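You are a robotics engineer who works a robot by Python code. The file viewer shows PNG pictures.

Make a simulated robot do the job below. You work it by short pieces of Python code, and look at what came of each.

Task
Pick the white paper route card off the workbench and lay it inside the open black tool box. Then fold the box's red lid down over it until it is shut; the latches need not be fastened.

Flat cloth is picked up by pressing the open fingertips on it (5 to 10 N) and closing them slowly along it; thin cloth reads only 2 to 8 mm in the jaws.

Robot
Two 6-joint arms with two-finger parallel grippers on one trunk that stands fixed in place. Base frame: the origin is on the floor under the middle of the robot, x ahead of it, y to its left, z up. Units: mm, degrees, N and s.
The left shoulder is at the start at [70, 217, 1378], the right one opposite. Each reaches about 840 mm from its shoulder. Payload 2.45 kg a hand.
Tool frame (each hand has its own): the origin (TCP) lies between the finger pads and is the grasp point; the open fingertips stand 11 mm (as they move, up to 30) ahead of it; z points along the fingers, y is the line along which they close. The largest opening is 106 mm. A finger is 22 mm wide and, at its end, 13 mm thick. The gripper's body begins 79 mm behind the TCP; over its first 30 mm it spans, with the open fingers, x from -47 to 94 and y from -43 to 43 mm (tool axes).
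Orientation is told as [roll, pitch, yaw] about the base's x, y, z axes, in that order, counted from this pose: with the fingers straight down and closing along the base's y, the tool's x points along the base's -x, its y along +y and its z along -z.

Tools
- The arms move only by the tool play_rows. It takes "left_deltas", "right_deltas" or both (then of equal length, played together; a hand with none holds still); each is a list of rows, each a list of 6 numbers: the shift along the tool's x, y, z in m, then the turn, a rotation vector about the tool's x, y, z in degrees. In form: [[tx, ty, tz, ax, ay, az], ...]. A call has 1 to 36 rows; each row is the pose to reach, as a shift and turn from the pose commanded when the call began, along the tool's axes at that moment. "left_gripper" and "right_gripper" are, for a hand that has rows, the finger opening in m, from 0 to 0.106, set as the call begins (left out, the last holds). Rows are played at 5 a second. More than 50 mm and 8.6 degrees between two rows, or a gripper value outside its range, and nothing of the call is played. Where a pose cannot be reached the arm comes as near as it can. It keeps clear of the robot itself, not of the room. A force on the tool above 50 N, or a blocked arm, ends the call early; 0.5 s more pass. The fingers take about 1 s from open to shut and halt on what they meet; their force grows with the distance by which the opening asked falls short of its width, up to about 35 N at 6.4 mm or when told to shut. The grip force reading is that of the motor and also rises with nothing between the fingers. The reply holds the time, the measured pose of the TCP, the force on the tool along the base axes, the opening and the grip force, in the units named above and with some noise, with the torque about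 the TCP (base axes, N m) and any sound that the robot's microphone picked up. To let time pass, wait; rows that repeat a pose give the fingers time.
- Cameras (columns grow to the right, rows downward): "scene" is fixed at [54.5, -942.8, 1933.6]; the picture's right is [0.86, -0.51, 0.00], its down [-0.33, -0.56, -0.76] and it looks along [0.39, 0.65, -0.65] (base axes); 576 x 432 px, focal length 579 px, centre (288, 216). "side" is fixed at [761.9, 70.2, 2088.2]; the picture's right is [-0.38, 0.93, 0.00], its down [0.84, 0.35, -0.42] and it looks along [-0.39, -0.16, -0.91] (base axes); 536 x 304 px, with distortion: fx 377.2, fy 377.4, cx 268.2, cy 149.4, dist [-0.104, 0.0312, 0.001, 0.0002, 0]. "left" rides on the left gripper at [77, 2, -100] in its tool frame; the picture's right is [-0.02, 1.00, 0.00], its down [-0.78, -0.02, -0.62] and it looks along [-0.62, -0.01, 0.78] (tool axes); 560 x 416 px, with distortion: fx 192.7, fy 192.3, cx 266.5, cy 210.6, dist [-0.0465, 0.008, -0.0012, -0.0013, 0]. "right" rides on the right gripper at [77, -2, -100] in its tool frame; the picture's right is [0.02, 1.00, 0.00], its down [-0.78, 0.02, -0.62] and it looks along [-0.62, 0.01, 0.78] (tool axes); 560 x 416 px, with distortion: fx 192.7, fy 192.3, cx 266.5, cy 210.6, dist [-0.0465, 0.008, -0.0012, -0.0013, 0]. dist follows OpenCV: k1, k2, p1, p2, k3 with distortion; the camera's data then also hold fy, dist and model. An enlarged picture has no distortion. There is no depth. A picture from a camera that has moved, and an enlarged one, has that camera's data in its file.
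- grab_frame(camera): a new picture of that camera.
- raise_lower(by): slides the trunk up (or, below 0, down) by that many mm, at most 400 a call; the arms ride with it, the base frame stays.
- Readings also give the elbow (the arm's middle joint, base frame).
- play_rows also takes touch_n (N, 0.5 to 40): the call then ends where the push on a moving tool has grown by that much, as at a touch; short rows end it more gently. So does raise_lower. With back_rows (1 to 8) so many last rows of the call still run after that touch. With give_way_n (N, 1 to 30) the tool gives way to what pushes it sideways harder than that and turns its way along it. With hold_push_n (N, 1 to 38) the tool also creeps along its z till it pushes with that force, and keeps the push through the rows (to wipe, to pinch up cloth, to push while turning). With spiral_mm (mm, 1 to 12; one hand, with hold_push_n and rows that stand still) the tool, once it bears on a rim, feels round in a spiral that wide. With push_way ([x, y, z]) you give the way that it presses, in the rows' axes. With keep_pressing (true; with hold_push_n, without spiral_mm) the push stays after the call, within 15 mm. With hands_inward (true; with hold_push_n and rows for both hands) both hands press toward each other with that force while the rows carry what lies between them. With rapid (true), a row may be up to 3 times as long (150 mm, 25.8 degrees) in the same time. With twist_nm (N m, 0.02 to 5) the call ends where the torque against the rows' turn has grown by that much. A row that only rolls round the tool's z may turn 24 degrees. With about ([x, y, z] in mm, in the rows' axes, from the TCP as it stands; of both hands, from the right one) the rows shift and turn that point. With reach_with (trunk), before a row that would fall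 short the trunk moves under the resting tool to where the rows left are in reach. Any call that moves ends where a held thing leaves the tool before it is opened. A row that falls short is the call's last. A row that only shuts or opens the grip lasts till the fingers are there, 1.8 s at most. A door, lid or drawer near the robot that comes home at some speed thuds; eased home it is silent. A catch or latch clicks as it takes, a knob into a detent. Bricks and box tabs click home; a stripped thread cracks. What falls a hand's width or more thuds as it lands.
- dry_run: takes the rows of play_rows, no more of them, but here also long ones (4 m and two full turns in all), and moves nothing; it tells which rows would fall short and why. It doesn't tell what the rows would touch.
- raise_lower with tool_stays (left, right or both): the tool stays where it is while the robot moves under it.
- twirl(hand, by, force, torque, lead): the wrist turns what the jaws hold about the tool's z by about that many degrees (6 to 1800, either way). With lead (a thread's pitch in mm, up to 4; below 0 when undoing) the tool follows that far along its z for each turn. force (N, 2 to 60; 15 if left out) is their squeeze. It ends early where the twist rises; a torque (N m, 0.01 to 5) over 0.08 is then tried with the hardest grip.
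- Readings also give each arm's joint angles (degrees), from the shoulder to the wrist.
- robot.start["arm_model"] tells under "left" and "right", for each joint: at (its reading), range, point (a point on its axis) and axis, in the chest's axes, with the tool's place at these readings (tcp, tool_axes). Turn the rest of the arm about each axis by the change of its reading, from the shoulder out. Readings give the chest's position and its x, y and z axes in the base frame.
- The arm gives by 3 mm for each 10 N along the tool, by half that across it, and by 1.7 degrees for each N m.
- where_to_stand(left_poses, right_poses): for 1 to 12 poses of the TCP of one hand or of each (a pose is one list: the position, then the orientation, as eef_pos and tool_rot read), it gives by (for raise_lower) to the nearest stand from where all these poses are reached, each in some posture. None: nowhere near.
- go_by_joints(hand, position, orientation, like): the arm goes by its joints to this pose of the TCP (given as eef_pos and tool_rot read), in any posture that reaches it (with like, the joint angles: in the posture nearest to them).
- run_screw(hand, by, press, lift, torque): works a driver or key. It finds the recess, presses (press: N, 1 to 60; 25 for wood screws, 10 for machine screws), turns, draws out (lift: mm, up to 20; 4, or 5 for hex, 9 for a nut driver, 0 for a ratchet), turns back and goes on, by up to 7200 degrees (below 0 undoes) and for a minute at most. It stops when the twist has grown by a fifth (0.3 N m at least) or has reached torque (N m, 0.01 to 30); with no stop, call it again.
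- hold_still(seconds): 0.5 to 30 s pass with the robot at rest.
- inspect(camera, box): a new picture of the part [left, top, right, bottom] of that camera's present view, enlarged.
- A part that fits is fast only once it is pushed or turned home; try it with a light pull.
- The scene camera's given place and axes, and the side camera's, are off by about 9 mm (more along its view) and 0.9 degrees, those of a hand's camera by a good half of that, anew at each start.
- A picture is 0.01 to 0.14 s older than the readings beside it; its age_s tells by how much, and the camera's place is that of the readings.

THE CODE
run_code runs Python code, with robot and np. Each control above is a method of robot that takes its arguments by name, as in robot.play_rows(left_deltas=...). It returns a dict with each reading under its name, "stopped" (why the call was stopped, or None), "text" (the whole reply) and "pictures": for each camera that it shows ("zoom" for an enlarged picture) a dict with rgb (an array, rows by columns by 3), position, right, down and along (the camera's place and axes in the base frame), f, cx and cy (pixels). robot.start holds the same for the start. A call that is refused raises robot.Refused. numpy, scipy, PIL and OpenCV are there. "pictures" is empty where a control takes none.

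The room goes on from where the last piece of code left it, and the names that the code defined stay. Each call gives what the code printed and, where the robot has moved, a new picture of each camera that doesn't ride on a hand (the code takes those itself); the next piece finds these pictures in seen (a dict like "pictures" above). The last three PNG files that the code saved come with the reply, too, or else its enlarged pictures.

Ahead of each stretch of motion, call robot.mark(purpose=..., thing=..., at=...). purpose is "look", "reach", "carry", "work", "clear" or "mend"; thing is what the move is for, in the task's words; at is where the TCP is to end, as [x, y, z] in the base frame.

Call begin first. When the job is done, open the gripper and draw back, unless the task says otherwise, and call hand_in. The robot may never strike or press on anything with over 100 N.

Request:
begin()

```text
The code runs in /workdir/runs/start0.
t: 0.0
left_eef_pos: [401.9, 337.0, 1369.8]
left_tool_rot: [0.0, 0.1, 0.0]
left_ft_force: [0.0, 0.2, 0.5]
left_ft_torque: [0.01, -0.01, -0.04]
left_finger_gap: 106.2
left_grip_force: 0.1
left_joint angles: [4.4, 146.5, 0.0, 109.1, 145.9, -78.4, 10.6]
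left_elbow: [79.6, 382.2, 1625.0]
right_eef_pos: [340.8, -369.8, 1371.7]
right_tool_rot: [0.1, 0.1, 0.0]
right_ft_force: [0.1, -1.2, 0.5]
right_ft_torque: [0.03, -0.04, 0.04]
right_finger_gap: 106.0
right_grip_force: 0.1
right_joint angles: [23.1, 120.2, 0.0, 116.9, 126.5, -98.0, 23.3]
right_elbow: [39.1, -472.8, 1526.4]
trunk travel left (down, up): [-851.0, 89.0]
chest position: [3.1, 0.1, 1377.4]
chest axes: [[1.0, 0.0, -0.0017], [0.0, 1.0, 0.0003], [0.0017, -0.0003, 1.0]]
at 0 s; pictures: scene, side
```

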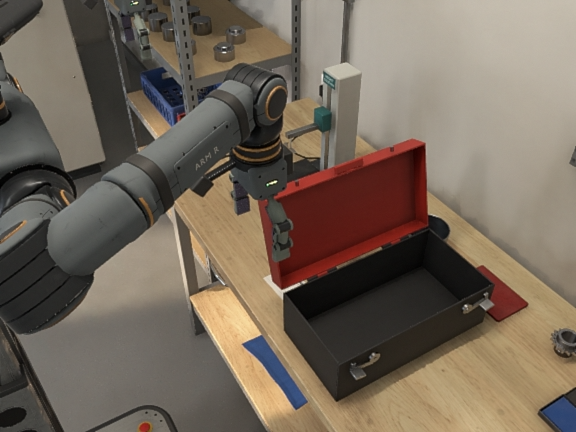

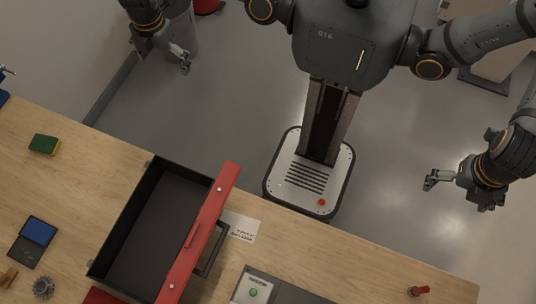

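```python
from PIL import Image
import json
print(robot.start.keys())
for k,v in robot.start['pictures'].items():
    print(k,{a:b for a,b in v.items() if a!='rgb'})
print(robot.start['arm_model'])
a=robot.inspect(camera='side',box=[170,170,300,290])
b=robot.inspect(camera='scene',box=[230,130,530,420])
c=robot.inspect(camera='side',box=[70,140,290,304])
```

```text
dict_keys(['stopped', 'text', 't', 'left_eef_pos', 'left_tool_rot', 'left_ft_force', 'left_ft_torque', 'left_finger_gap', 'left_grip_force', 'left_joint angles', 'left_elbow', 'right_eef_pos', 'right_tool_rot', 'right_ft_force', 'right_ft_torque', 'right_finger_gap', 'right_grip_force', 'right_joint angles', 'right_elbow', 'trunk travel left (down, up)', 'chest position', 'chest axes', 'pictures', 'arm_model'])
scene {'position': array([  54.5, -942.8, 1933.6]), 'right': array([ 0.8589, -0.5121,  0.    ]), 'down': array([-0.3332, -0.559 , -0.7593]), 'along': array([ 0.3888,  0.6522, -0.6508]), 'f': 579.0, 'cx': 288.0, 'cy': 216.0, 'age_s': 0.117}
right {'position': array([ 264.3, -373.3, 1473.5]), 'right': array([-2.070e-02,  9.998e-01,  5.000e-04]), 'down': array([0.7838, 0.0159, 0.6208]), 'along': array([ 0.6206,  0.0133, -0.784 ]), 'f': 192.7, 'cx': 266.5, 'cy': 210.6, 'fy': 192.3, 'dist': array([-0.0465,  0.008 , -0.0012, -0.0013,  0.    ]), 'model': 'radial', 'age_s': 0.113}
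left {'position': array([ 325.2,  338.3, 1470. ]), 'right': array([ 0.0223,  0.9998, -0.0015]), 'down': array([ 0.7836, -0.0165,  0.621 ]), 'along': array([ 0.6208, -0.0151, -0.7838]), 'f': 192.7, 'cx': 266.5, 'cy': 210.6, 'fy': 192.3, 'dist': array([-0.0465,  0.008 , -0.0012, -0.0013,  0.    ]), 'model': 'radial', 'age_s': 0.109}
side {'position': array([ 761.9,   70.2, 2088.2]), 'right': array([-0.3801,  0.925 ,  0.    ]), 'down': array([ 0.8402,  0.3453, -0.4181]), 'along': array([-0.3867, -0.1589, -0.9084]), 'f': 377.2, 'cx': 268.2, 'cy': 149.4, 'fy': 377.4, 'dist': array([-0.104 ,  0.0312,  0.001 ,  0.0002,  0.    ]), 'model': 'radial', 'age_s': 0.096}
{'left': {'at': [4.41, 146.53, 0.0, 109.11, 145.93, -78.38, 10.58], 'range': [[-66.0, 170.0], [-23.0, 147.0], [0.0, 0.0], [2.0, 144.0], [-164.0, 164.0], [-115.0, 55.0], [-172.0, 172.0]], 'point': [[67.6, 148.1, 0.5], [67.6, 217.1, 0.5], [61.8, 266.4, 74.7], [77.6, 381.3, 250.3], [184.8, 378.1, 253.8], [396.0, 338.5, 210.5], [396.2, 338.4, 155.5]], 'axis': [[0.0, -1.0, 0.0003], [0.9969, 0.0, 0.0786], [0.0, 0.0, 0.0], [0.0434, 0.834, -0.55], [-0.9634, 0.1806, 0.1979], [-0.184, -0.9829, 0.001], [-0.0033, 0.0017, 1.0]], 'slides': [False, False, False, False, False, False, False], 'tcp': [396.7, 338.1, -6.5], 'tool_axes': [[-1.0, 0.0004, -0.0033], [0.0004, 1.0, -0.0017], [0.0033, -0.0017, -1.0]]}, 'right': {'at': [23.06, 120.18, 0.0, 116.95, 126.55, -97.98, 23.3], 'range': [[-66.0, 170.0], [-23.0, 147.0], [0.0, 0.0], [2.0, 144.0], [-164.0, 164.0], [-115.0, 55.0], [-172.0, 172.0]], 'point': [[67.6, -147.2, 0.6], [67.6, -216.3, 0.6], [50.0, -293.4, 41.9], [36.0, -473.5, 149.9], [136.9, -455.8, 181.9], [336.2, -369.9, 212.8], [336.4, -370.0, 157.8]], 'axis': [[0.0, -1.0, 0.0003], [-0.9194, -0.0001, -0.3933], [0.0, 0.0, 0.0],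 [-0.3399, 0.503, 0.7946], [0.9092, 0.3918, 0.1409], [0.3956, -0.9184, 0.0012], [0.0025, -0.0003, -1.0]], 'slides': [False, False, False, False, False, False, False], 'tcp': [336.7, -370.0, -4.2], 'tool_axes': [[-1.0, 0.0, -0.0025], [0.0, 1.0, -0.0003], [0.0025, -0.0003, -1.0]]}}
at 0 s; pictures: 002_zoom.png, 003_zoom.png, 004_zoom.png
```

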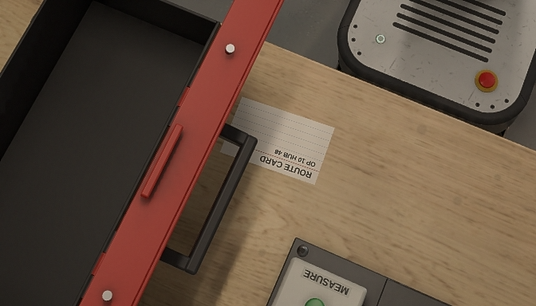

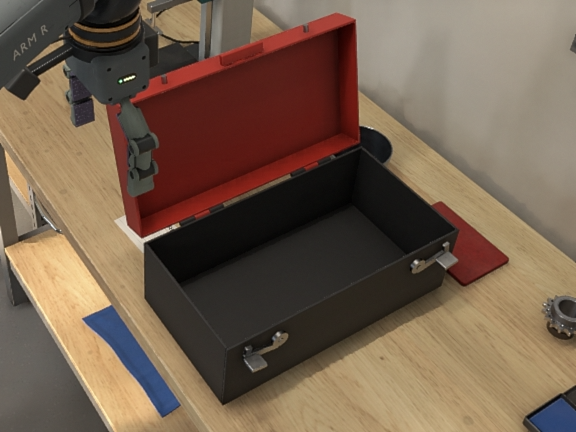

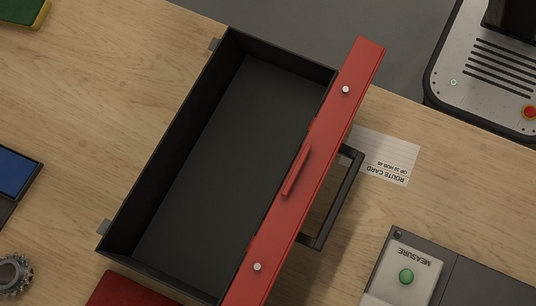

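```python
import cv2
from scipy.spatial.transform import Rotation as Rot
def ray(p,u,v):
    f=p['f'];fy=p.get('fy',f)
    if p.get('dist') is not None:
        K=np.array([[f,0,p['cx']],[0,fy,p['cy']],[0,0,1]])
        x,y=cv2.undistortPointsIter(np.array([[[u,v]]],float),K,np.array(p['dist'],float),None,None,(3,100,1e-9))[0,0]
    else:
        x=(u-p['cx'])/f;y=(v-p['cy'])/fy
    d=np.array(p['right'])*x+np.array(p['down'])*y+np.array(p['along'])
    return np.array(p['position'],float),d/np.linalg.norm(d)
def onz(p,u,v,z):
    o,d=ray(p,u,v);return o+d*(z-o[2])/d[2]
def tri(*obs):
    A=np.zeros((3,3));b=np.zeros(3);rs=[]
    for p,u,v in obs:
        o,d=ray(p,u,v);M=np.eye(3)-np.outer(d,d);A+=M;b+=M@o;rs.append((o,M))
    x=np.linalg.solve(A,b)
    return x.round(1),[round(float(np.linalg.norm(M@(x-o))),1) for o,M in rs]
def proj(p,X):
    X=np.atleast_2d(np.array(X,float))-np.array(p['position'])
    c=np.stack([X@np.array(p['right']),X@np.array(p['down']),X@np.array(p['along'])],1)
    f=p['f'];fy=p.get('fy',f)
    K=np.array([[f,0,p['cx']],[0,fy,p['cy']],[0,0,1]])
    d=np.array(p['dist'],float) if p.get('dist') is not None else np.zeros(5)
    return cv2.projectPoints(c,np.zeros(3),np.zeros(3),K,d)[0][:,0]
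def save(p,name,s=2):
    im=Image.fromarray(np.asarray(p['rgb']).astype('uint8'))
    im.resize((im.width*s,im.height*s),Image.LANCZOS).save(name)
L0=robot.grab_frame(camera='left')['pictures']['left']
R0=robot.grab_frame(camera='right')['pictures']['right']
S0=robot.grab_frame(camera='side')['pictures']['side']
C0=robot.grab_frame(camera='scene')['pictures']['scene']
save(L0,'l.png');save(R0,'r.png');save(S0,'s.png')
print({k:v for k,v in a['pictures']['zoom'].items() if k!='rgb'})
```

```text
{'position': array([ 761.9,   70.2, 2088.2]), 'right': array([-0.3801,  0.925 ,  0.    ]), 'down': array([ 0.8402,  0.3453, -0.4181]), 'along': array([-0.3867, -0.1589, -0.9084]), 'f': 941.0, 'cx': 352.8, 'cy': -51.5, 'age_s': 0.096}
at 0 s; pictures: l.png, r.png, s.png
```

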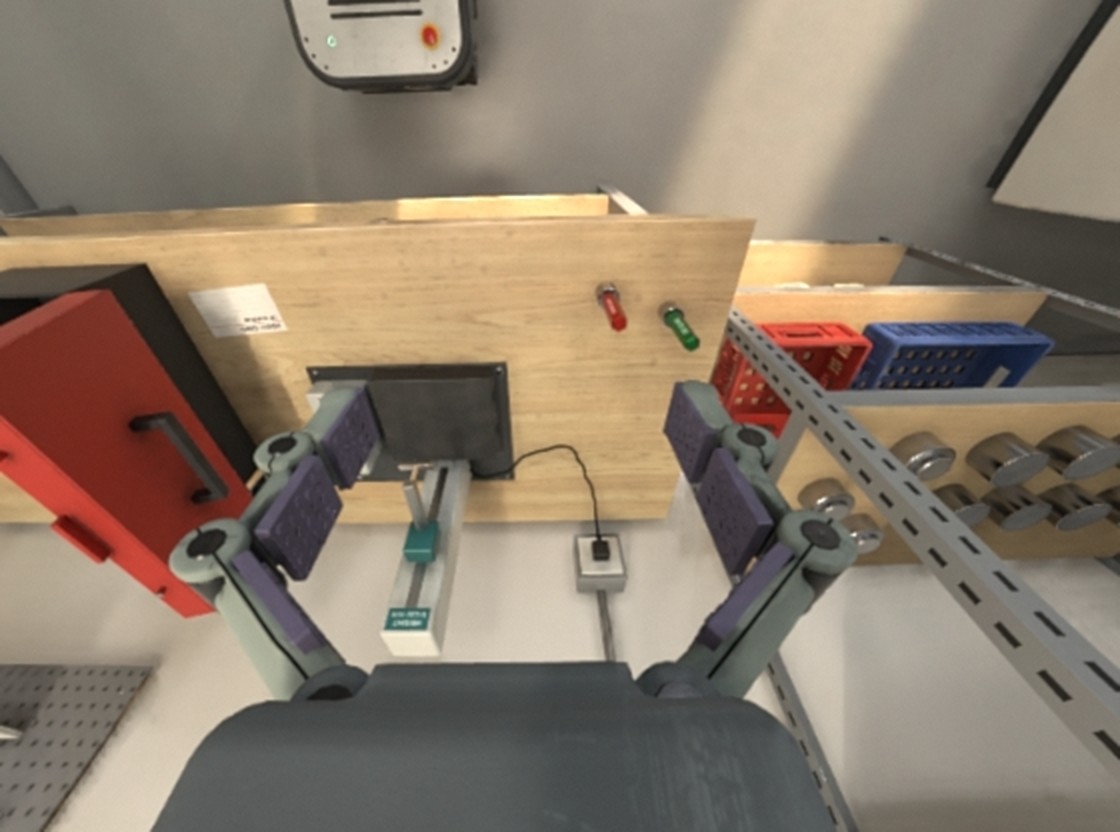

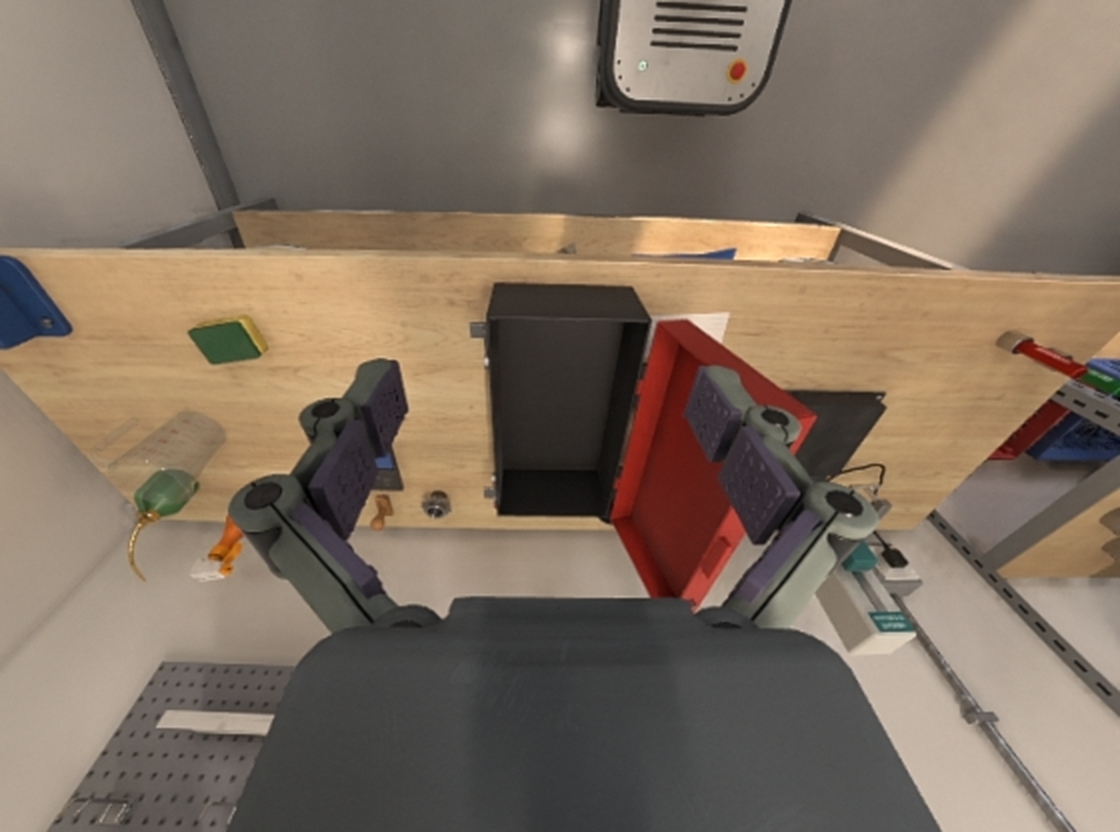

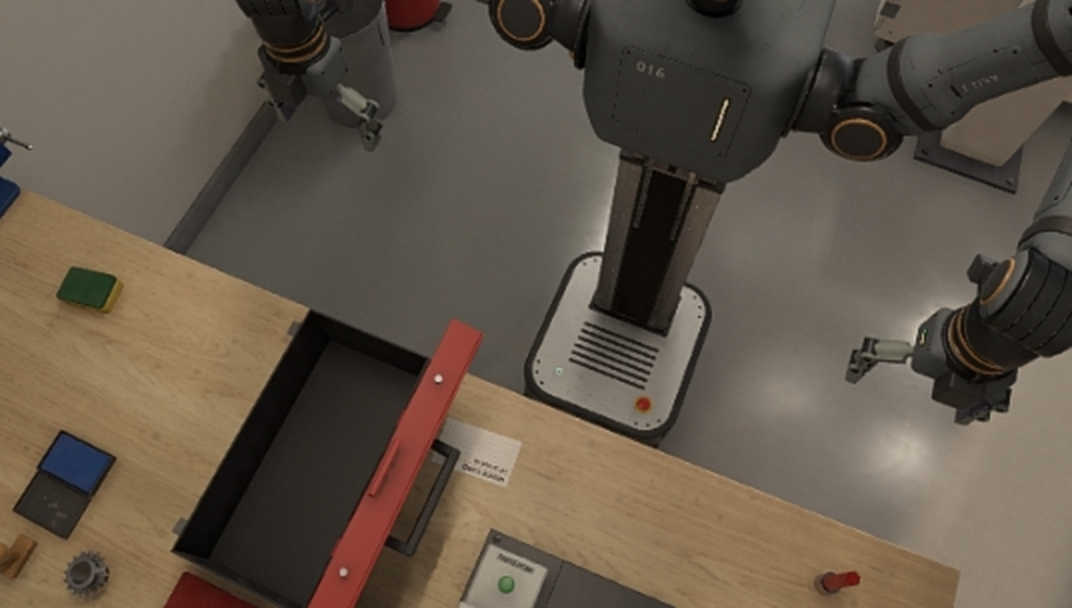

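```python
def zoom(cam,box,name,s=2):
    p=robot.inspect(camera=cam,box=box)['pictures']['zoom'];save(p,name,s);return p
zl=zoom('left',[60,105,170,187],'l.png')
zr=zoom('right',[300,115,400,190],'r.png')
zs=zoom('side',[200,190,300,250],'s.png')
```

```text
at 0 s; pictures: l.png, r.png, s.png
```

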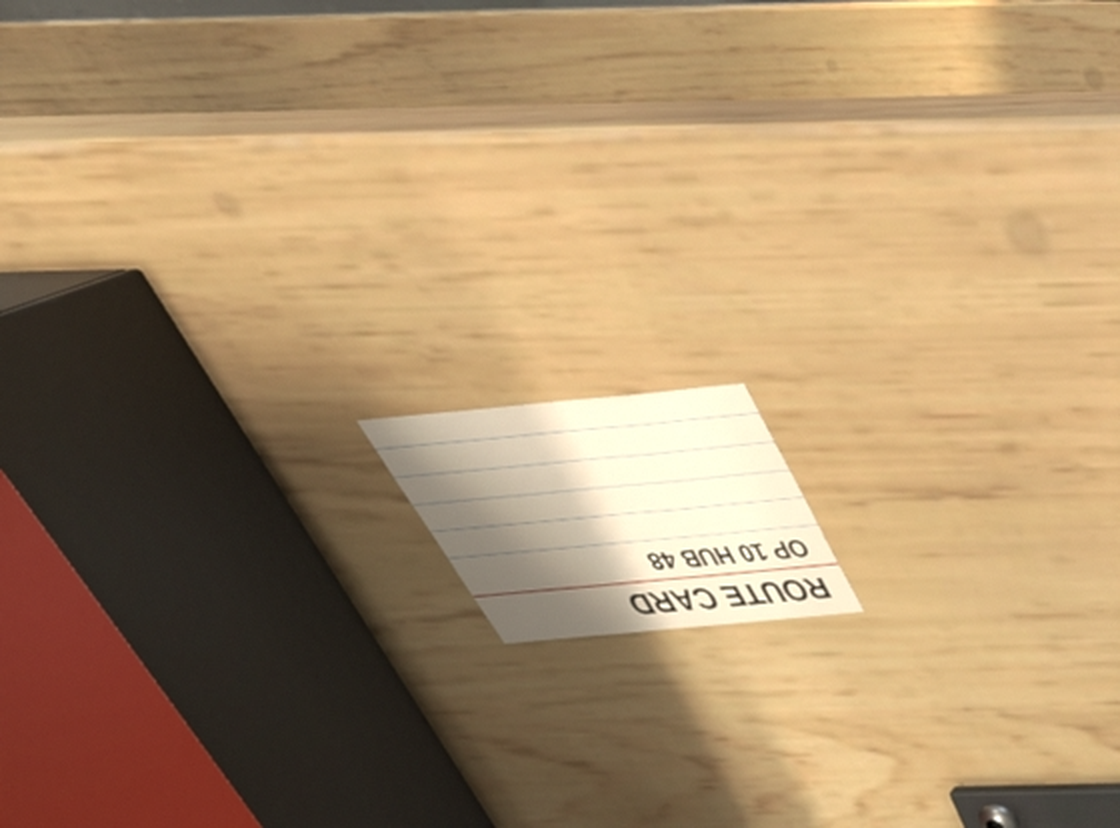

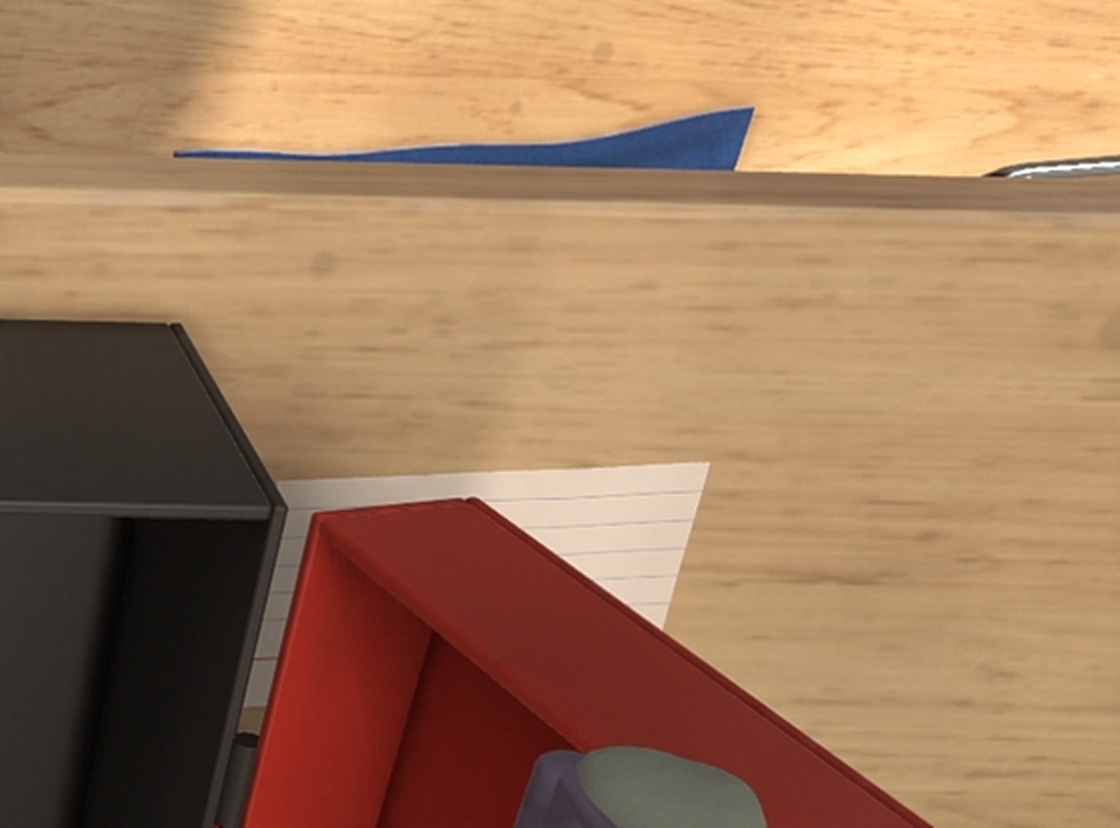

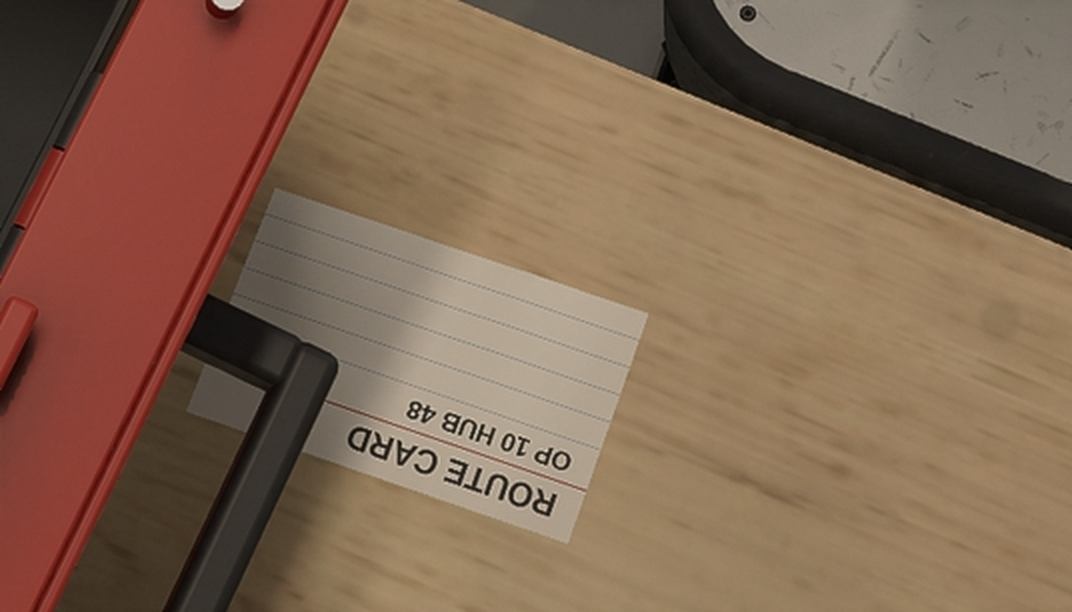

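```python
def h(p,u,v,s=2): return (p,(u+0.5)/s-0.5,(v+0.5)/s-0.5)
print('near-left',tri(h(zl,744,383),h(zr,710,462),h(zs,648,314)))
print('near-left LR',tri(h(zl,744,383),h(zr,710,462)))
print('near-right',tri(h(zl,358,421),h(zs,275,187)))
print('far-left',tri(h(zl,864,611),h(zs,569,543)))
print('far-right',tri(h(zl,505,643),h(zs,186,410)))
print('box bottom corner',tri(h(zl,138,269),h(zr,177,323)))
print('knot1',tri(h(zl,228,203),h(zr,323,263),h(zs,355,17)))
print('knot2',tri(h(zl,1027,231),h(zs,1001,318)))
zc=zoom('scene',[240,125,520,335],'c.png')
zr2=zoom('right',[225,130,425,310],'r.png')
zl2=zoom('left',[0,120,200,320],'l.png')
```

```text
near-left (array([497.9, -62.6, 906.3]), [4.4, 5.9, 1.8])
near-left LR (array([496.6, -62.4, 907.7]), [5.1, 5.1])
near-right (array([ 509. , -187.4,  911.2]), [1.0, 1.0])
far-left (array([575.6, -56.9, 910.9]), [0.3, 0.3])
far-right (array([ 583.9, -182.7,  911.1]), [0.9, 0.9])
box bottom corner (array([ 459.2, -224.3,  909.6]), [5.1, 5.1])
knot1 (array([ 443.8, -188.2,  907. ]), [4.0, 6.0, 2.2])
knot2 (array([459.6,  40.7, 910.2]), [0.0, 0.0])
at 0 s; pictures: c.png, r.png, l.png
```

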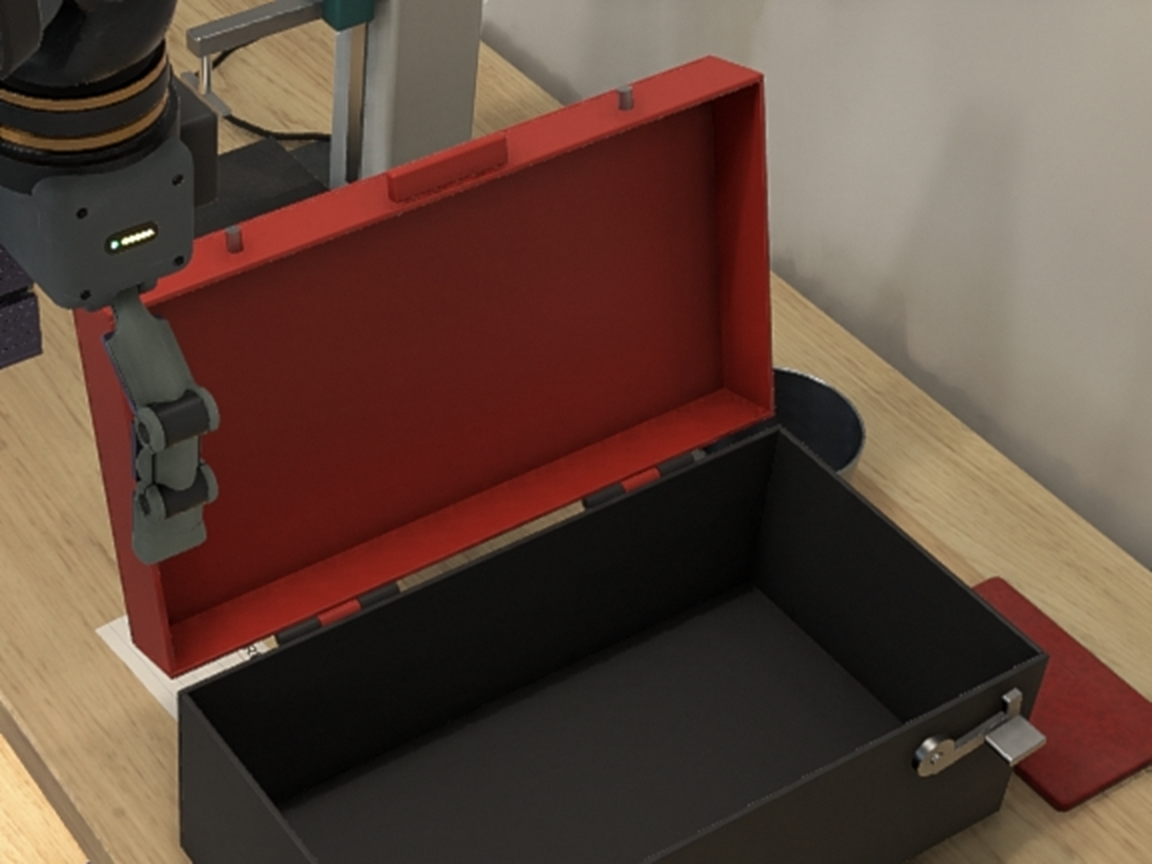

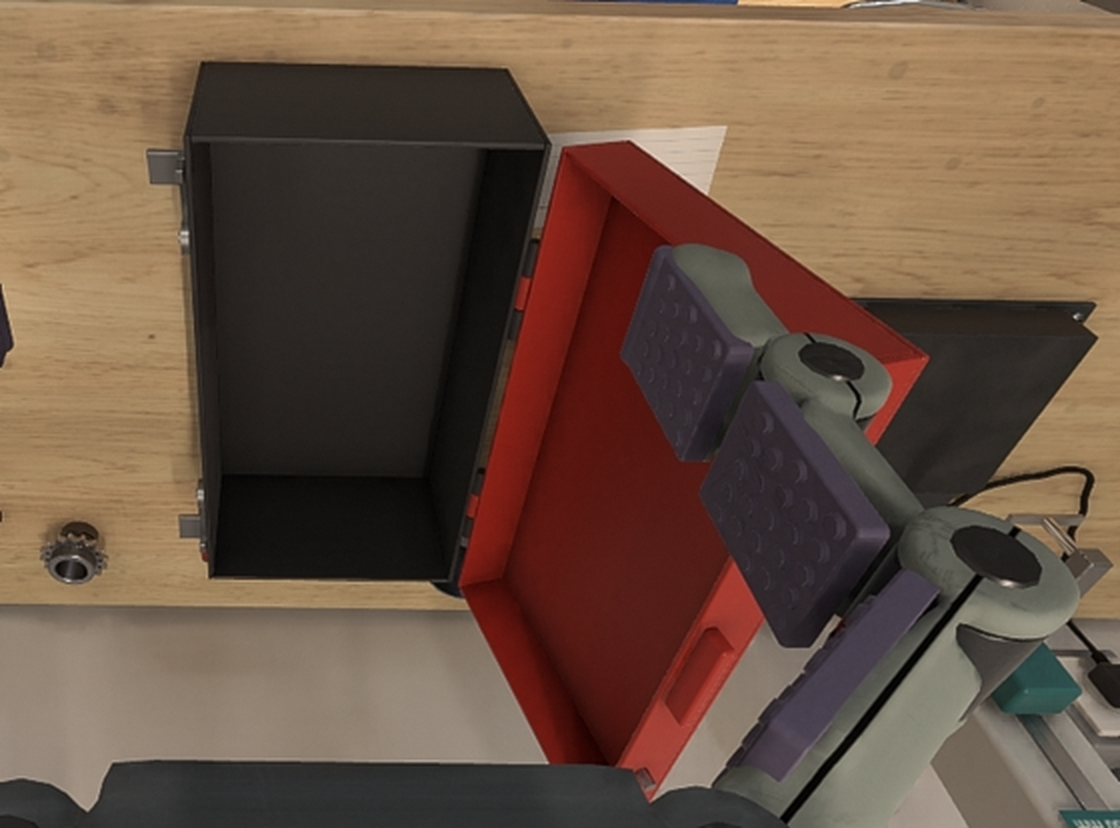

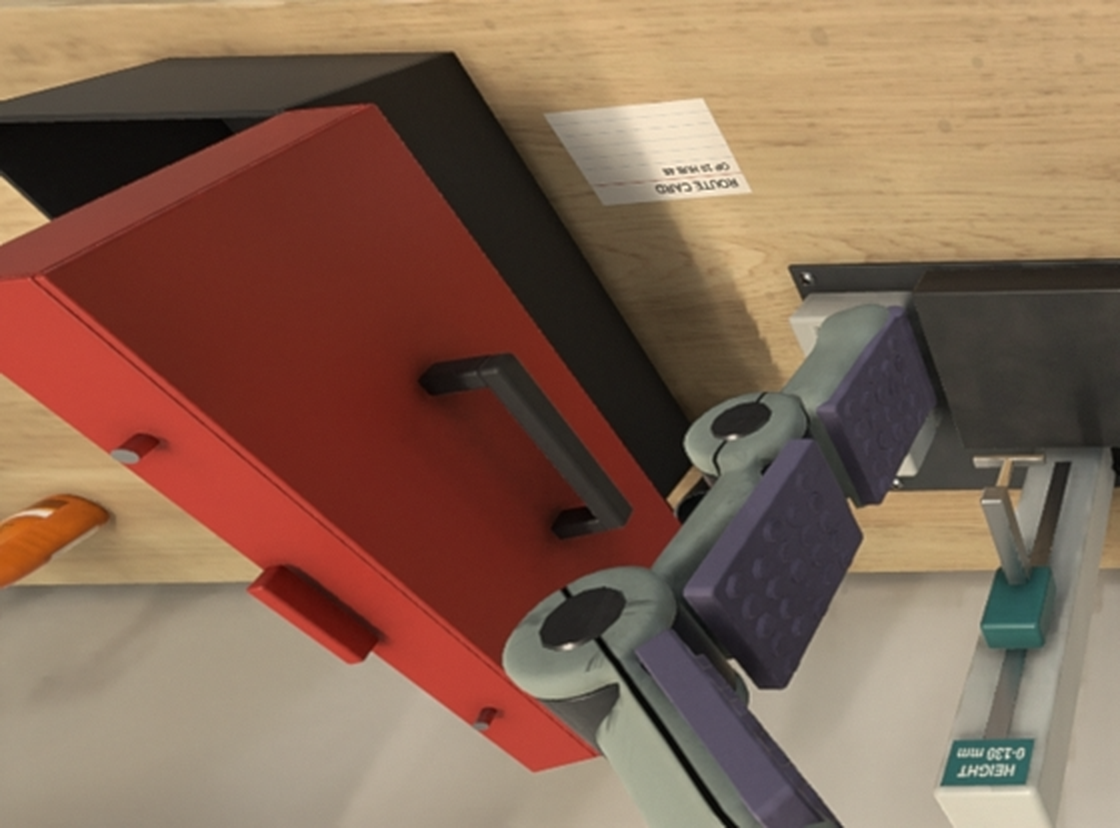

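```python
zs2=zoom('side',[130,145,270,225],'s.png')
zs3=zoom('side',[75,214,235,304],'s3.png')
zc2=zoom('scene',[250,250,510,430],'c.png')
```

```text
at 0 s; pictures: s.png, s3.png, c.png
```

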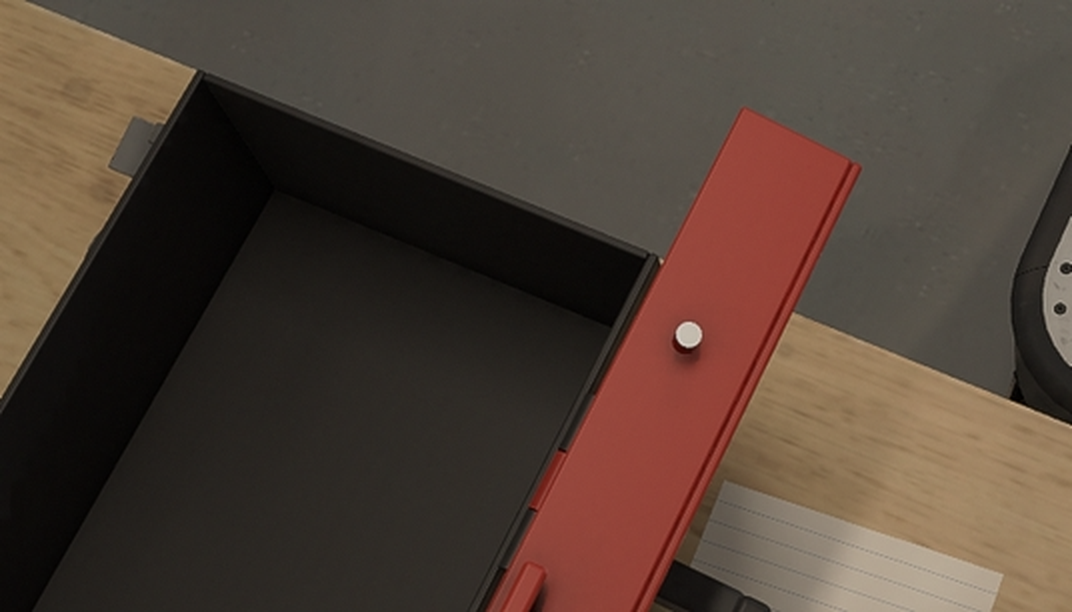

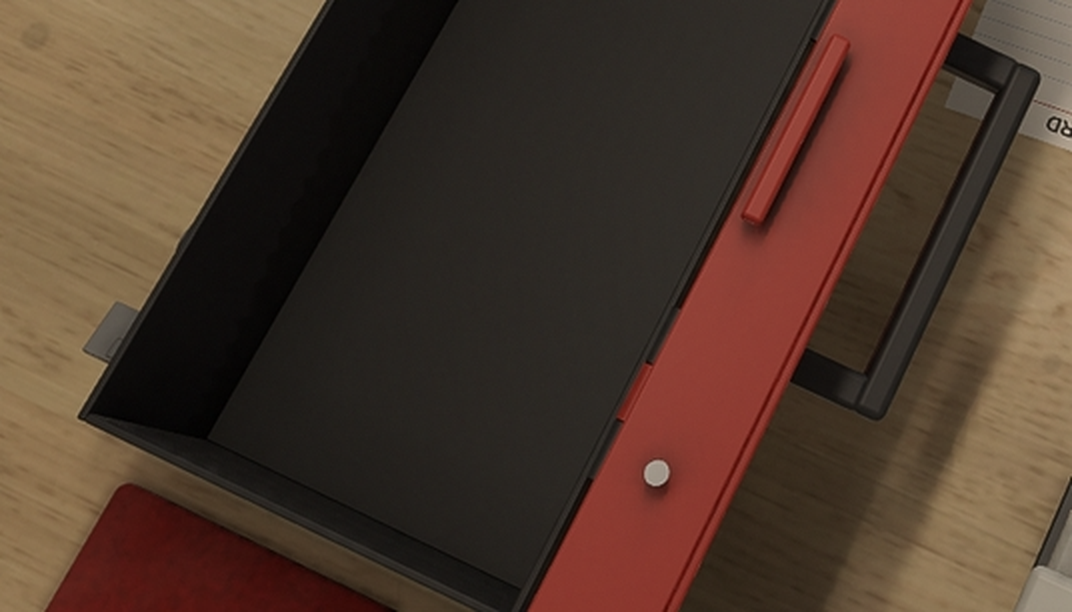

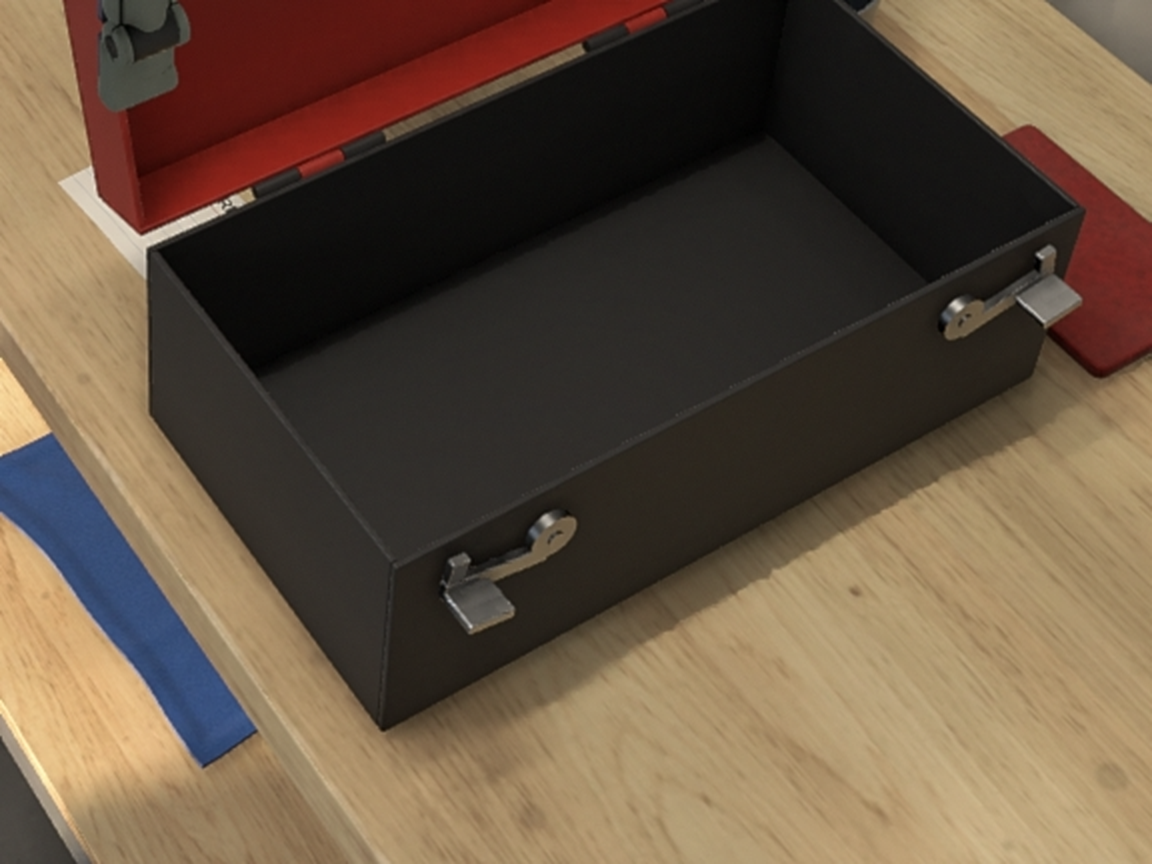

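```python
from scipy.optimize import least_squares
pics={'zl':(zl,'L'),'zr':(zr,'R'),'zs':(zs,'S'),'zc':(zc,'C'),'zr2':(zr2,'R'),'zl2':(zl2,'L'),'zs2':(zs2,'S'),'zs3':(zs3,'S'),'zc2':(zc2,'C')}
obs={
'cardNL':[('zl',744,383),('zr',710,462),('zs',648,314),('zc',95,630)],
'cardNR':[('zl',358,421),('zs',275,187)],
'cardFL':[('zl',864,611),('zs',569,543)],
'cardFR':[('zl',505,643),('zs',186,410)],
'boxBotNL':[('zl',138,269),('zr',179,323),('zc2',149,411)],
'boxBotNR':[('zr2',201,62),('zc2',384,730)],
'knot1':[('zl',228,203),('zr',323,263),('zs',355,17),('zc2',83,378)],
'knot2':[('zl',1027,231),('zs',1001,318),('zr2',897,71)],
'rimNR':[('zr2',185,137),('zs2',199,70),('zc2',393,567)],
'rimNL':[('zr2',551,144),('zs2',659,257),('zc2',147,250),('zc',178,692)],
'rimFR':[('zr2',209,578),('zs3',78,416),('zc2',1085,211),('zc',1048,657)],
'rimFL':[('zr2',452,581),('zc',780,425)],
'lidTopNearOuter':[('zr2',929,357),('zs2',861,168),('zl2',42,277)],
'lidTopNearInner':[('zs2',744,107)],
'lidTopFarInner':[('zc',763,75),('zl2',533,771)],
'lidTopFarOuter':[('zc',711,56),('zl2',599,756)],
'lidBotNearInner':[('zc',172,677),('zr2',563,147)],
'lidBotNearOuter':[('zc',132,641),('zr2',630,140),('zl2',374,104)],
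'lidBotFarInner':[('zc',774,415),('zr2',460,587)],
'pinN':[('zs2',688,334),('zc',233,230),('zl2',125,456)],
'pinF':[('zs3',656,472),('zc',625,89),('zl2',481,725)],
'handleN':[('zs3',1030,72),('zl2',505,360)],
'handleF':[('zs3',876,412),('zl2',622,522)],
'handleBaseN':[('zl2',430,381)],
'tabN':[('zs3',841,39),('zl2',255,590),('zc',392,177)],
'tabF':[('zs3',752,221),('zl2',357,660),('zc',503,135)],
'hingeRedN_a':[('zc',320,620),('zr2',526,278)],
'hingeRedN_b':[('zc',358,605),('zr2',519,311)],
'hingeRedF_a':[('zc',623,487),('zr2',476,494)],
'hingeRedF_b':[('zc',657,473),('zr2',470,518)],
}
obs={k:v for k,v in obs.items() if len(set(pics[o[0]][1] for o in v))>1}
sig={'L':(5,.5),'R':(5,.5),'S':(9,.9),'C':(9,.9)}
def adj(p,d):
    q=dict(p);Rm=Rot.from_rotvec(np.radians(d[3:])).as_matrix()
    q['position']=np.array(p['position'])+d[:3]
    for k in('right','down','along'):q[k]=Rm@np.array(p[k])
    return q
names=list(obs);cams=list(sig)
X0=np.array([tri(*[h(pics[o[0]][0],o[1],o[2]) for o in obs[n]])[0] for n in names])
flat=['cardNL','cardNR','cardFL','cardFR','boxBotNL','boxBotNR','knot1','knot2']
def res(x):
    D={c:x[6*i:6*i+6] for i,c in enumerate(cams)};X=x[24:].reshape(-1,3);r=[]
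    for c in cams:r+=list(D[c][:3]/sig[c][0]*1.5)+list(D[c][3:]/sig[c][1]*1.5)
    for n,P in zip(names,X):
        for k,u,v in obs[n]:
            p,c=pics[k];_,uu,vv=h(p,u,v)
            r+=list((proj(adj(p,D[c]),P)[0]-[uu,vv])/1.0)
    zz=np.array([X[names.index(n),2] for n in flat]);r+=list((zz-zz.mean())/0.5)
    zz=np.array([X[names.index(n),2] for n in ['rimNR','rimNL','rimFR','rimFL']]);r+=list((zz-zz.mean())/0.5)
    return np.array(r)
sol=least_squares(res,np.r_[np.zeros(24),X0.ravel()],loss='soft_l1')
D={c:sol.x[6*i:6*i+6] for i,c in enumerate(cams)}
PT=dict(zip(names,sol.x[24:].reshape(-1,3)))
np.set_printoptions(precision=2,suppress=True,linewidth=150)
print(D);print(np.abs(sol.fun).max())
for n in names:print(n,PT[n].round(1))
zb=np.mean([PT[n][2] for n in flat]);print(zb)
def onb(k,u,v,z=None):
    p,c=pics[k];_,uu,vv=h(p,u,v);return onz(adj(p,D[c]),uu,vv,zb if z is None else z).round(1)
print('edge',onb('zs',460,0),onb('zs',1071,249),onb('zs2',22,0),onb('zr',0,203),onb('zr',1119,222),onb('zr',0,188),onb('zr',1119,210),onb('zl',0,141),onb('zl',1119,112))
print('gauge base',onb('zl',951,788),onb('zl2',790,265),onb('zl2',1119,259))
```

```text
{'L': array([-1.56,  3.58, -1.68,  0.3 ,  0.16, -0.1 ]), 'R': array([ 0.01, -3.87,  4.94, -0.02, -0.19, -0.15]), 'S': array([ 1.77, -4.28, -1.64,  0.4 ,  0.07,  0.2 ]), 'C': array([ 3.23,  4.83, -2.77,  0.37,  0.16,  0.2 ])}
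1.6330425635594281
cardNL [499.3 -60.2 899.6]
cardNR [ 507.8 -186.5  899.6]
cardFL [574.8 -54.9 899.7]
cardFR [ 583.2 -181.6  899.6]
boxBotNL [ 461.4 -224.3  899.9]
boxBotNR [ 461.9 -432.8  899.6]
knot1 [ 444.5 -187.   899.2]
knot2 [457.8  43.3 899.6]
rimNR [ 460.9 -431.9 1022.4]
rimNL [ 461.8 -224.1 1022.2]
rimFR [ 858.9 -434.2 1022.3]
rimFL [ 860.7 -225.2 1022.3]
lidTopNearOuter [ 462.6 -123.1 1216.9]
lidTopFarInner [ 859.7 -166.5 1227.5]
lidTopFarOuter [ 859.6 -126.1 1217.5]
lidBotNearInner [ 461.6 -218.7 1027.9]
lidBotNearOuter [ 461.8 -176.6 1015.8]
lidBotFarInner [ 861.7 -218.8 1025.3]
pinN [ 541.5 -146.  1234.4]
pinF [ 781.1 -147.  1234.1]
handleN [ 588.9 -112.1 1103.3]
handleF [ 731.8 -110.3 1110.4]
tabN [ 627.8 -155.2 1240.6]
tabF [ 695.9 -154.8 1240.2]
hingeRedN_a [ 549.3 -222.2 1026. ]
hingeRedN_b [ 573.8 -221.9 1024.8]
hingeRedF_a [ 750.1 -221.5 1023.5]
hingeRedF_b [ 771.8 -224.1 1026.9]
899.6037139091793
edge [ 427.3 -157.7  899.6] [428.2  56.2 899.6] [ 426.6 -582.9  899.6] [ 429.7 -278.8  899.6] [429.2  28.6 899.6] [ 425.8 -279.3  899.6] [426.   27.1 899.6] [ 426.4 -240.9  899.6] [426.8  81.1 899.6]
gauge base [643.1 -53.  899.6] [642.9 -51.5 899.6] [644.4 235.3 899.6]
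at 0 s; pictures: none, as the robot has not moved
```

```python
RB=np.diag([-1.,1,-1])
def r2m(rpy): return Rot.from_euler('xyz',rpy,degrees=True).as_matrix()@RB
def m2r(M): return Rot.from_matrix(M@RB).as_euler('xyz',degrees=True)
def rv(ax,deg): ax=np.array(ax,float);return Rot.from_rotvec(ax/np.linalg.norm(ax)*np.radians(deg)).as_matrix()
def frame(z,x):
    z=np.array(z,float);z/=np.linalg.norm(z);x=np.array(x,float);x-=z*(x@z);x/=np.linalg.norm(x);return np.stack([x,np.cross(z,x),z],1)
AM=robot.start['arm_model'];CH=np.array(robot.start['chest position'])
def fk(hand,q,dz=0):
    m=AM[hand];R=np.eye(3);t=np.zeros(3);pts=[]
    for i in range(7):
        p=np.array(m['point'][i]);pts.append(R@p+t)
        if i==2:continue
        Ri=rv(m['axis'][i],q[i]-m['at'][i]);t=R@(p-Ri@p)+t;R=R@Ri
    o=CH+[0,0,dz]
    return R@np.array(m['tcp'])+t+o,R@np.array(m['tool_axes']).T,np.array(pts)+o
IDX=[0,1,3,4,5,6]
def ik(hand,P,M,q0,dz=0):
    rg=np.array(AM[hand]['range'])[IDX]
    def f(x):
        q=np.zeros(7);q[IDX]=x;p,R,_=fk(hand,q,dz)
        return np.r_[p-P,Rot.from_matrix(R@M.T).as_rotvec()*300]
    s=least_squares(f,np.clip(np.array(q0)[IDX],rg[:,0]+.1,rg[:,1]-.1),bounds=(rg[:,0],rg[:,1]),max_nfev=60)
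    q=np.zeros(7);q[IDX]=s.x;return q,np.linalg.norm(s.fun)
def allik(hand,P,M,dz=0,n=14):
    rg=np.array(AM[hand]['range']);out=[];rs=np.random.RandomState(0)
    for i in range(n):
        q,e=ik(hand,np.array(P,float),M,AM[hand]['at'] if i==0 else rs.uniform(rg[:,0],rg[:,1]),dz)
        if e<1 and not any(np.abs(q-o).max()<2 for o in out):out.append(q)
    return out
ML=rv([1,0,0],-30)@r2m([0,0,-90]);print(ML,m2r(ML))
tests={'Lslide0':('left',[560,-106,925],ML),'Lslide1':('left',[452,-106,925],ML),
'Rpinch cam right':('right',[395,-120,900],frame([1,0,0],[0,-1,0])),
'Rpinch cam left':('right',[395,-120,900],frame([1,0,0],[0,1,0])),
'Rlay cam right':('right',[640,-310,960],frame([1,0,-1],[0,-1,0])),
'Rlay cam left':('right',[640,-345,960],frame([1,0,-1],[0,1,0]))}
import time;t0=time.time()
for dz in (0,-150):
  for k,(hd,P,M) in tests.items():
    for q in allik(hd,P,M,dz,8):print(dz,k,q.round(0),'elbow',fk(hd,q,dz)[2][3].round(0))
print(time.time()-t0)
```

```text
[[-0.    1.    0.  ]
 [ 0.87  0.   -0.5 ]
 [-0.5  -0.   -0.87]] [ -0. -30. -90.]
0 Lslide0 [ 37. -23.   0.  44.  11. -76. -79.] elbow [ 258.  101. 1176.]
0 Rpinch cam right [-33. -16.   0.  84. -14.  38. -92.] elbow [ -59. -136. 1120.]
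0 Rpinch cam left [-33. -16.   0.  84. -14.  38.  88.] elbow [ -59. -136. 1120.]
0 Rlay cam right [ 13.  15.   0.  84.  16. -52. -92.] elbow [ 163. -293. 1104.]
0 Rlay cam left [ 13.  20.   0.  81.  22. -50.  86.] elbow [ 164. -318. 1113.]
0 Rlay cam left [  13.   20.    0.   81. -158.   50.  -94.] elbow [ 164. -318. 1113.]
-150 Rlay cam right [ 20.  21.   0. 101.  19. -75. -86.] elbow [ 194. -321.  976.]
-150 Rlay cam left [ 20.  27.   0.  98.  26. -72.  94.] elbow [ 188. -353.  989.]
2.0103111267089844
at 0 s; pictures: none, as the robot has not moved
```

```python
def leanL(a,b=0): return rv([0,0,1],b)@rv([1,0,0],-a)@r2m([0,0,-90])
tests={}
for a in (30,40):
  for x in (560,452):
    M=leanL(a);tests[f'Lslide{a}_{x}']=('left',np.array([x,-105,900])-28*M[:,2],M)
for x in (560,452):
    M=leanL(30);tests[f'Rslide camleft_{x}']=('right',np.array([x,-120,900])-28*M[:,2],M)
for dz in (80,0,-150,-300,-450):
  for k,(hd,P,M) in tests.items():
    for q in allik(hd,P,M,dz,16):print(dz,k,q.round(0),'elbow',fk(hd,q,dz)[2][3].round(0))
```

```text
80 Lslide40_452 [ 10. -21.   0.  64.  20. -74. -92.] elbow [ 151.  111. 1190.]
0 Lslide30_560 [ 35. -22.   0.  47.  12. -78. -80.] elbow [ 254.  107. 1169.]
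0 Lslide40_560 [ 34. -18.   0.  47.  25. -76. -86.] elbow [ 253.  126. 1159.]
-150 Lslide40_560 [ 34. -23.   0.  73.  20. -99. -73.] elbow [ 248.  101. 1017.]
at 0 s; pictures: none, as the robot has not moved
```

```python
HY,HZ=-222.,1025.
A0=105.3
def lidpose(ang,tilt,camout,xg=640,rad=220,off=9,tip=28):
    a=np.radians(ang);er=np.array([0,-np.cos(a),np.sin(a)]);en=np.array([0,np.sin(a),np.cos(a)])
    t=np.radians(tilt);z=-er*np.cos(t)+np.array([np.sin(t),0,0])
    M=frame(z,er+[1,0,0] if camout else -er-[1,0,0])
    return np.array([xg,HY,HZ])+rad*er+off*en-tip*M[:,2],M
for camout,tilt in((0,35),(0,40),(1,45),(1,55)):
  for dz in (0,-100,-200):
    print('camout',camout,'tilt',tilt,'dz',dz)
    for ang in (105,70,35,0):
        P,M=lidpose(ang,tilt,camout)
        print('   ',ang,[q.round(0)[IDX].astype(int).tolist() for q in allik('right',P,M,dz,10)])
zt1=zoom('scene',[315,140,411,212],'c.png')
zt2=zoom('scene',[180,140,320,270],'r.png')
zt3=zoom('side',[160,205,250,256],'s.png')
```

```text
camout 0 tilt 35 dz 0
    105 []
    70 [[41, 30, 97, 47, -99, 18]]
    35 [[33, 47, 63, 97, -79, -1], [-61, 133, 63, -132, -62, -53]]
    0 []
camout 0 tilt 35 dz -100
    105 [[58, -21, 94, -35, -115, -16]]
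    70 [[57, 26, 92, 44, -111, 19]]
    35 [[42, 50, 67, 95, -85, 10], [-44, 130, 67, -147, -61, -38]]
    0 []
camout 0 tilt 35 dz -200
    105 []
    70 []
    35 [[59, 47, 63, 87, -95, 18], [-34, 133, 63, -154, -65, -25]]
    0 [[59, 44, 18, 111, -97, -6]]
camout 0 tilt 40 dz 0
    105 []
    70 [[36, 32, 102, 47, -93, 21]]
    35 [[26, 50, 70, 101, -70, 1], [-56, 130, 70, -130, -55, -58]]
    0 []
camout 0 tilt 40 dz -100
    105 [[54, -23, 99, -36, -111, -18]]
    70 [[53, 29, 97, 45, -106, 22]]
    35 [[35, 54, 74, 99, -76, 13], [-38, 126, 74, -148, -52, -40]]
    0 []
camout 0 tilt 40 dz -200
    105 []
    70 []
    35 [[51, 51, 71, 91, -87, 21], [-27, 129, 71, -158, -56, -25]]
    0 [[40, 48, 41, 124, -84, 2]]
camout 1 tilt 45 dz 0
    105 []
    70 [[-26, 146, 107, 23, 6, -42], [-26, 146, 107, -156, -6, 138], [32, 34, 107, 47, -87, -157]]
    35 []
    0 []
camout 1 tilt 45 dz -100
    105 []
    70 [[49, 31, 103, 46, -101, -156]]
    35 [[27, 58, 81, 103, -65, -165], [-33, 122, 81, 30, 43, -42]]
    0 [[36, 43, 32, 126, -81, 169]]
camout 1 tilt 45 dz -200
    105 []
    70 [[68, 25, 93, 41, -112, -158]]
    35 [[44, 56, 79, 95, -78, -156], [-21, 124, 79, 18, 47, -24]]
    0 []
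camout 1 tilt 55 dz 0
    105 []
    70 [[-26, 141, 114, -21, -12, -1], [22, 39, 114, 44, -73, -151]]
    35 [[-48, 122, 86, 67, 39, -82], [7, 58, 86, -69, 40, 4]]
    0 [[40, 36, 11, 128, -78, 150]]
camout 1 tilt 55 dz -100
    105 []
    70 [[-13, 144, 112, 124, -3, -141], [-13, 144, 112, -55, 3, 39], [40, 36, 112, 45, -88, -151]]
    35 [[12, 69, 92, 111, -42, -163], [12, 69, 92, -69, 42, 17], [-24, 111, 92, 26, 26, -46]]
    0 [[17, 47, 57, 139, -59, 172]]
camout 1 tilt 55 dz -200
    105 [[60, -23, 104, -33, -107, 159]]
    70 [[59, 29, 103, 41, -103, -154]]
    35 [[-10, 113, 91, 1, 29, -16], [29, 67, 91, 101, -56, -150]]
    0 [[13, 58, 71, -36, 51, 4], [-56, 122, 71, -107, -67, 131]]
at 0 s; pictures: c.png, r.png, s.png
```

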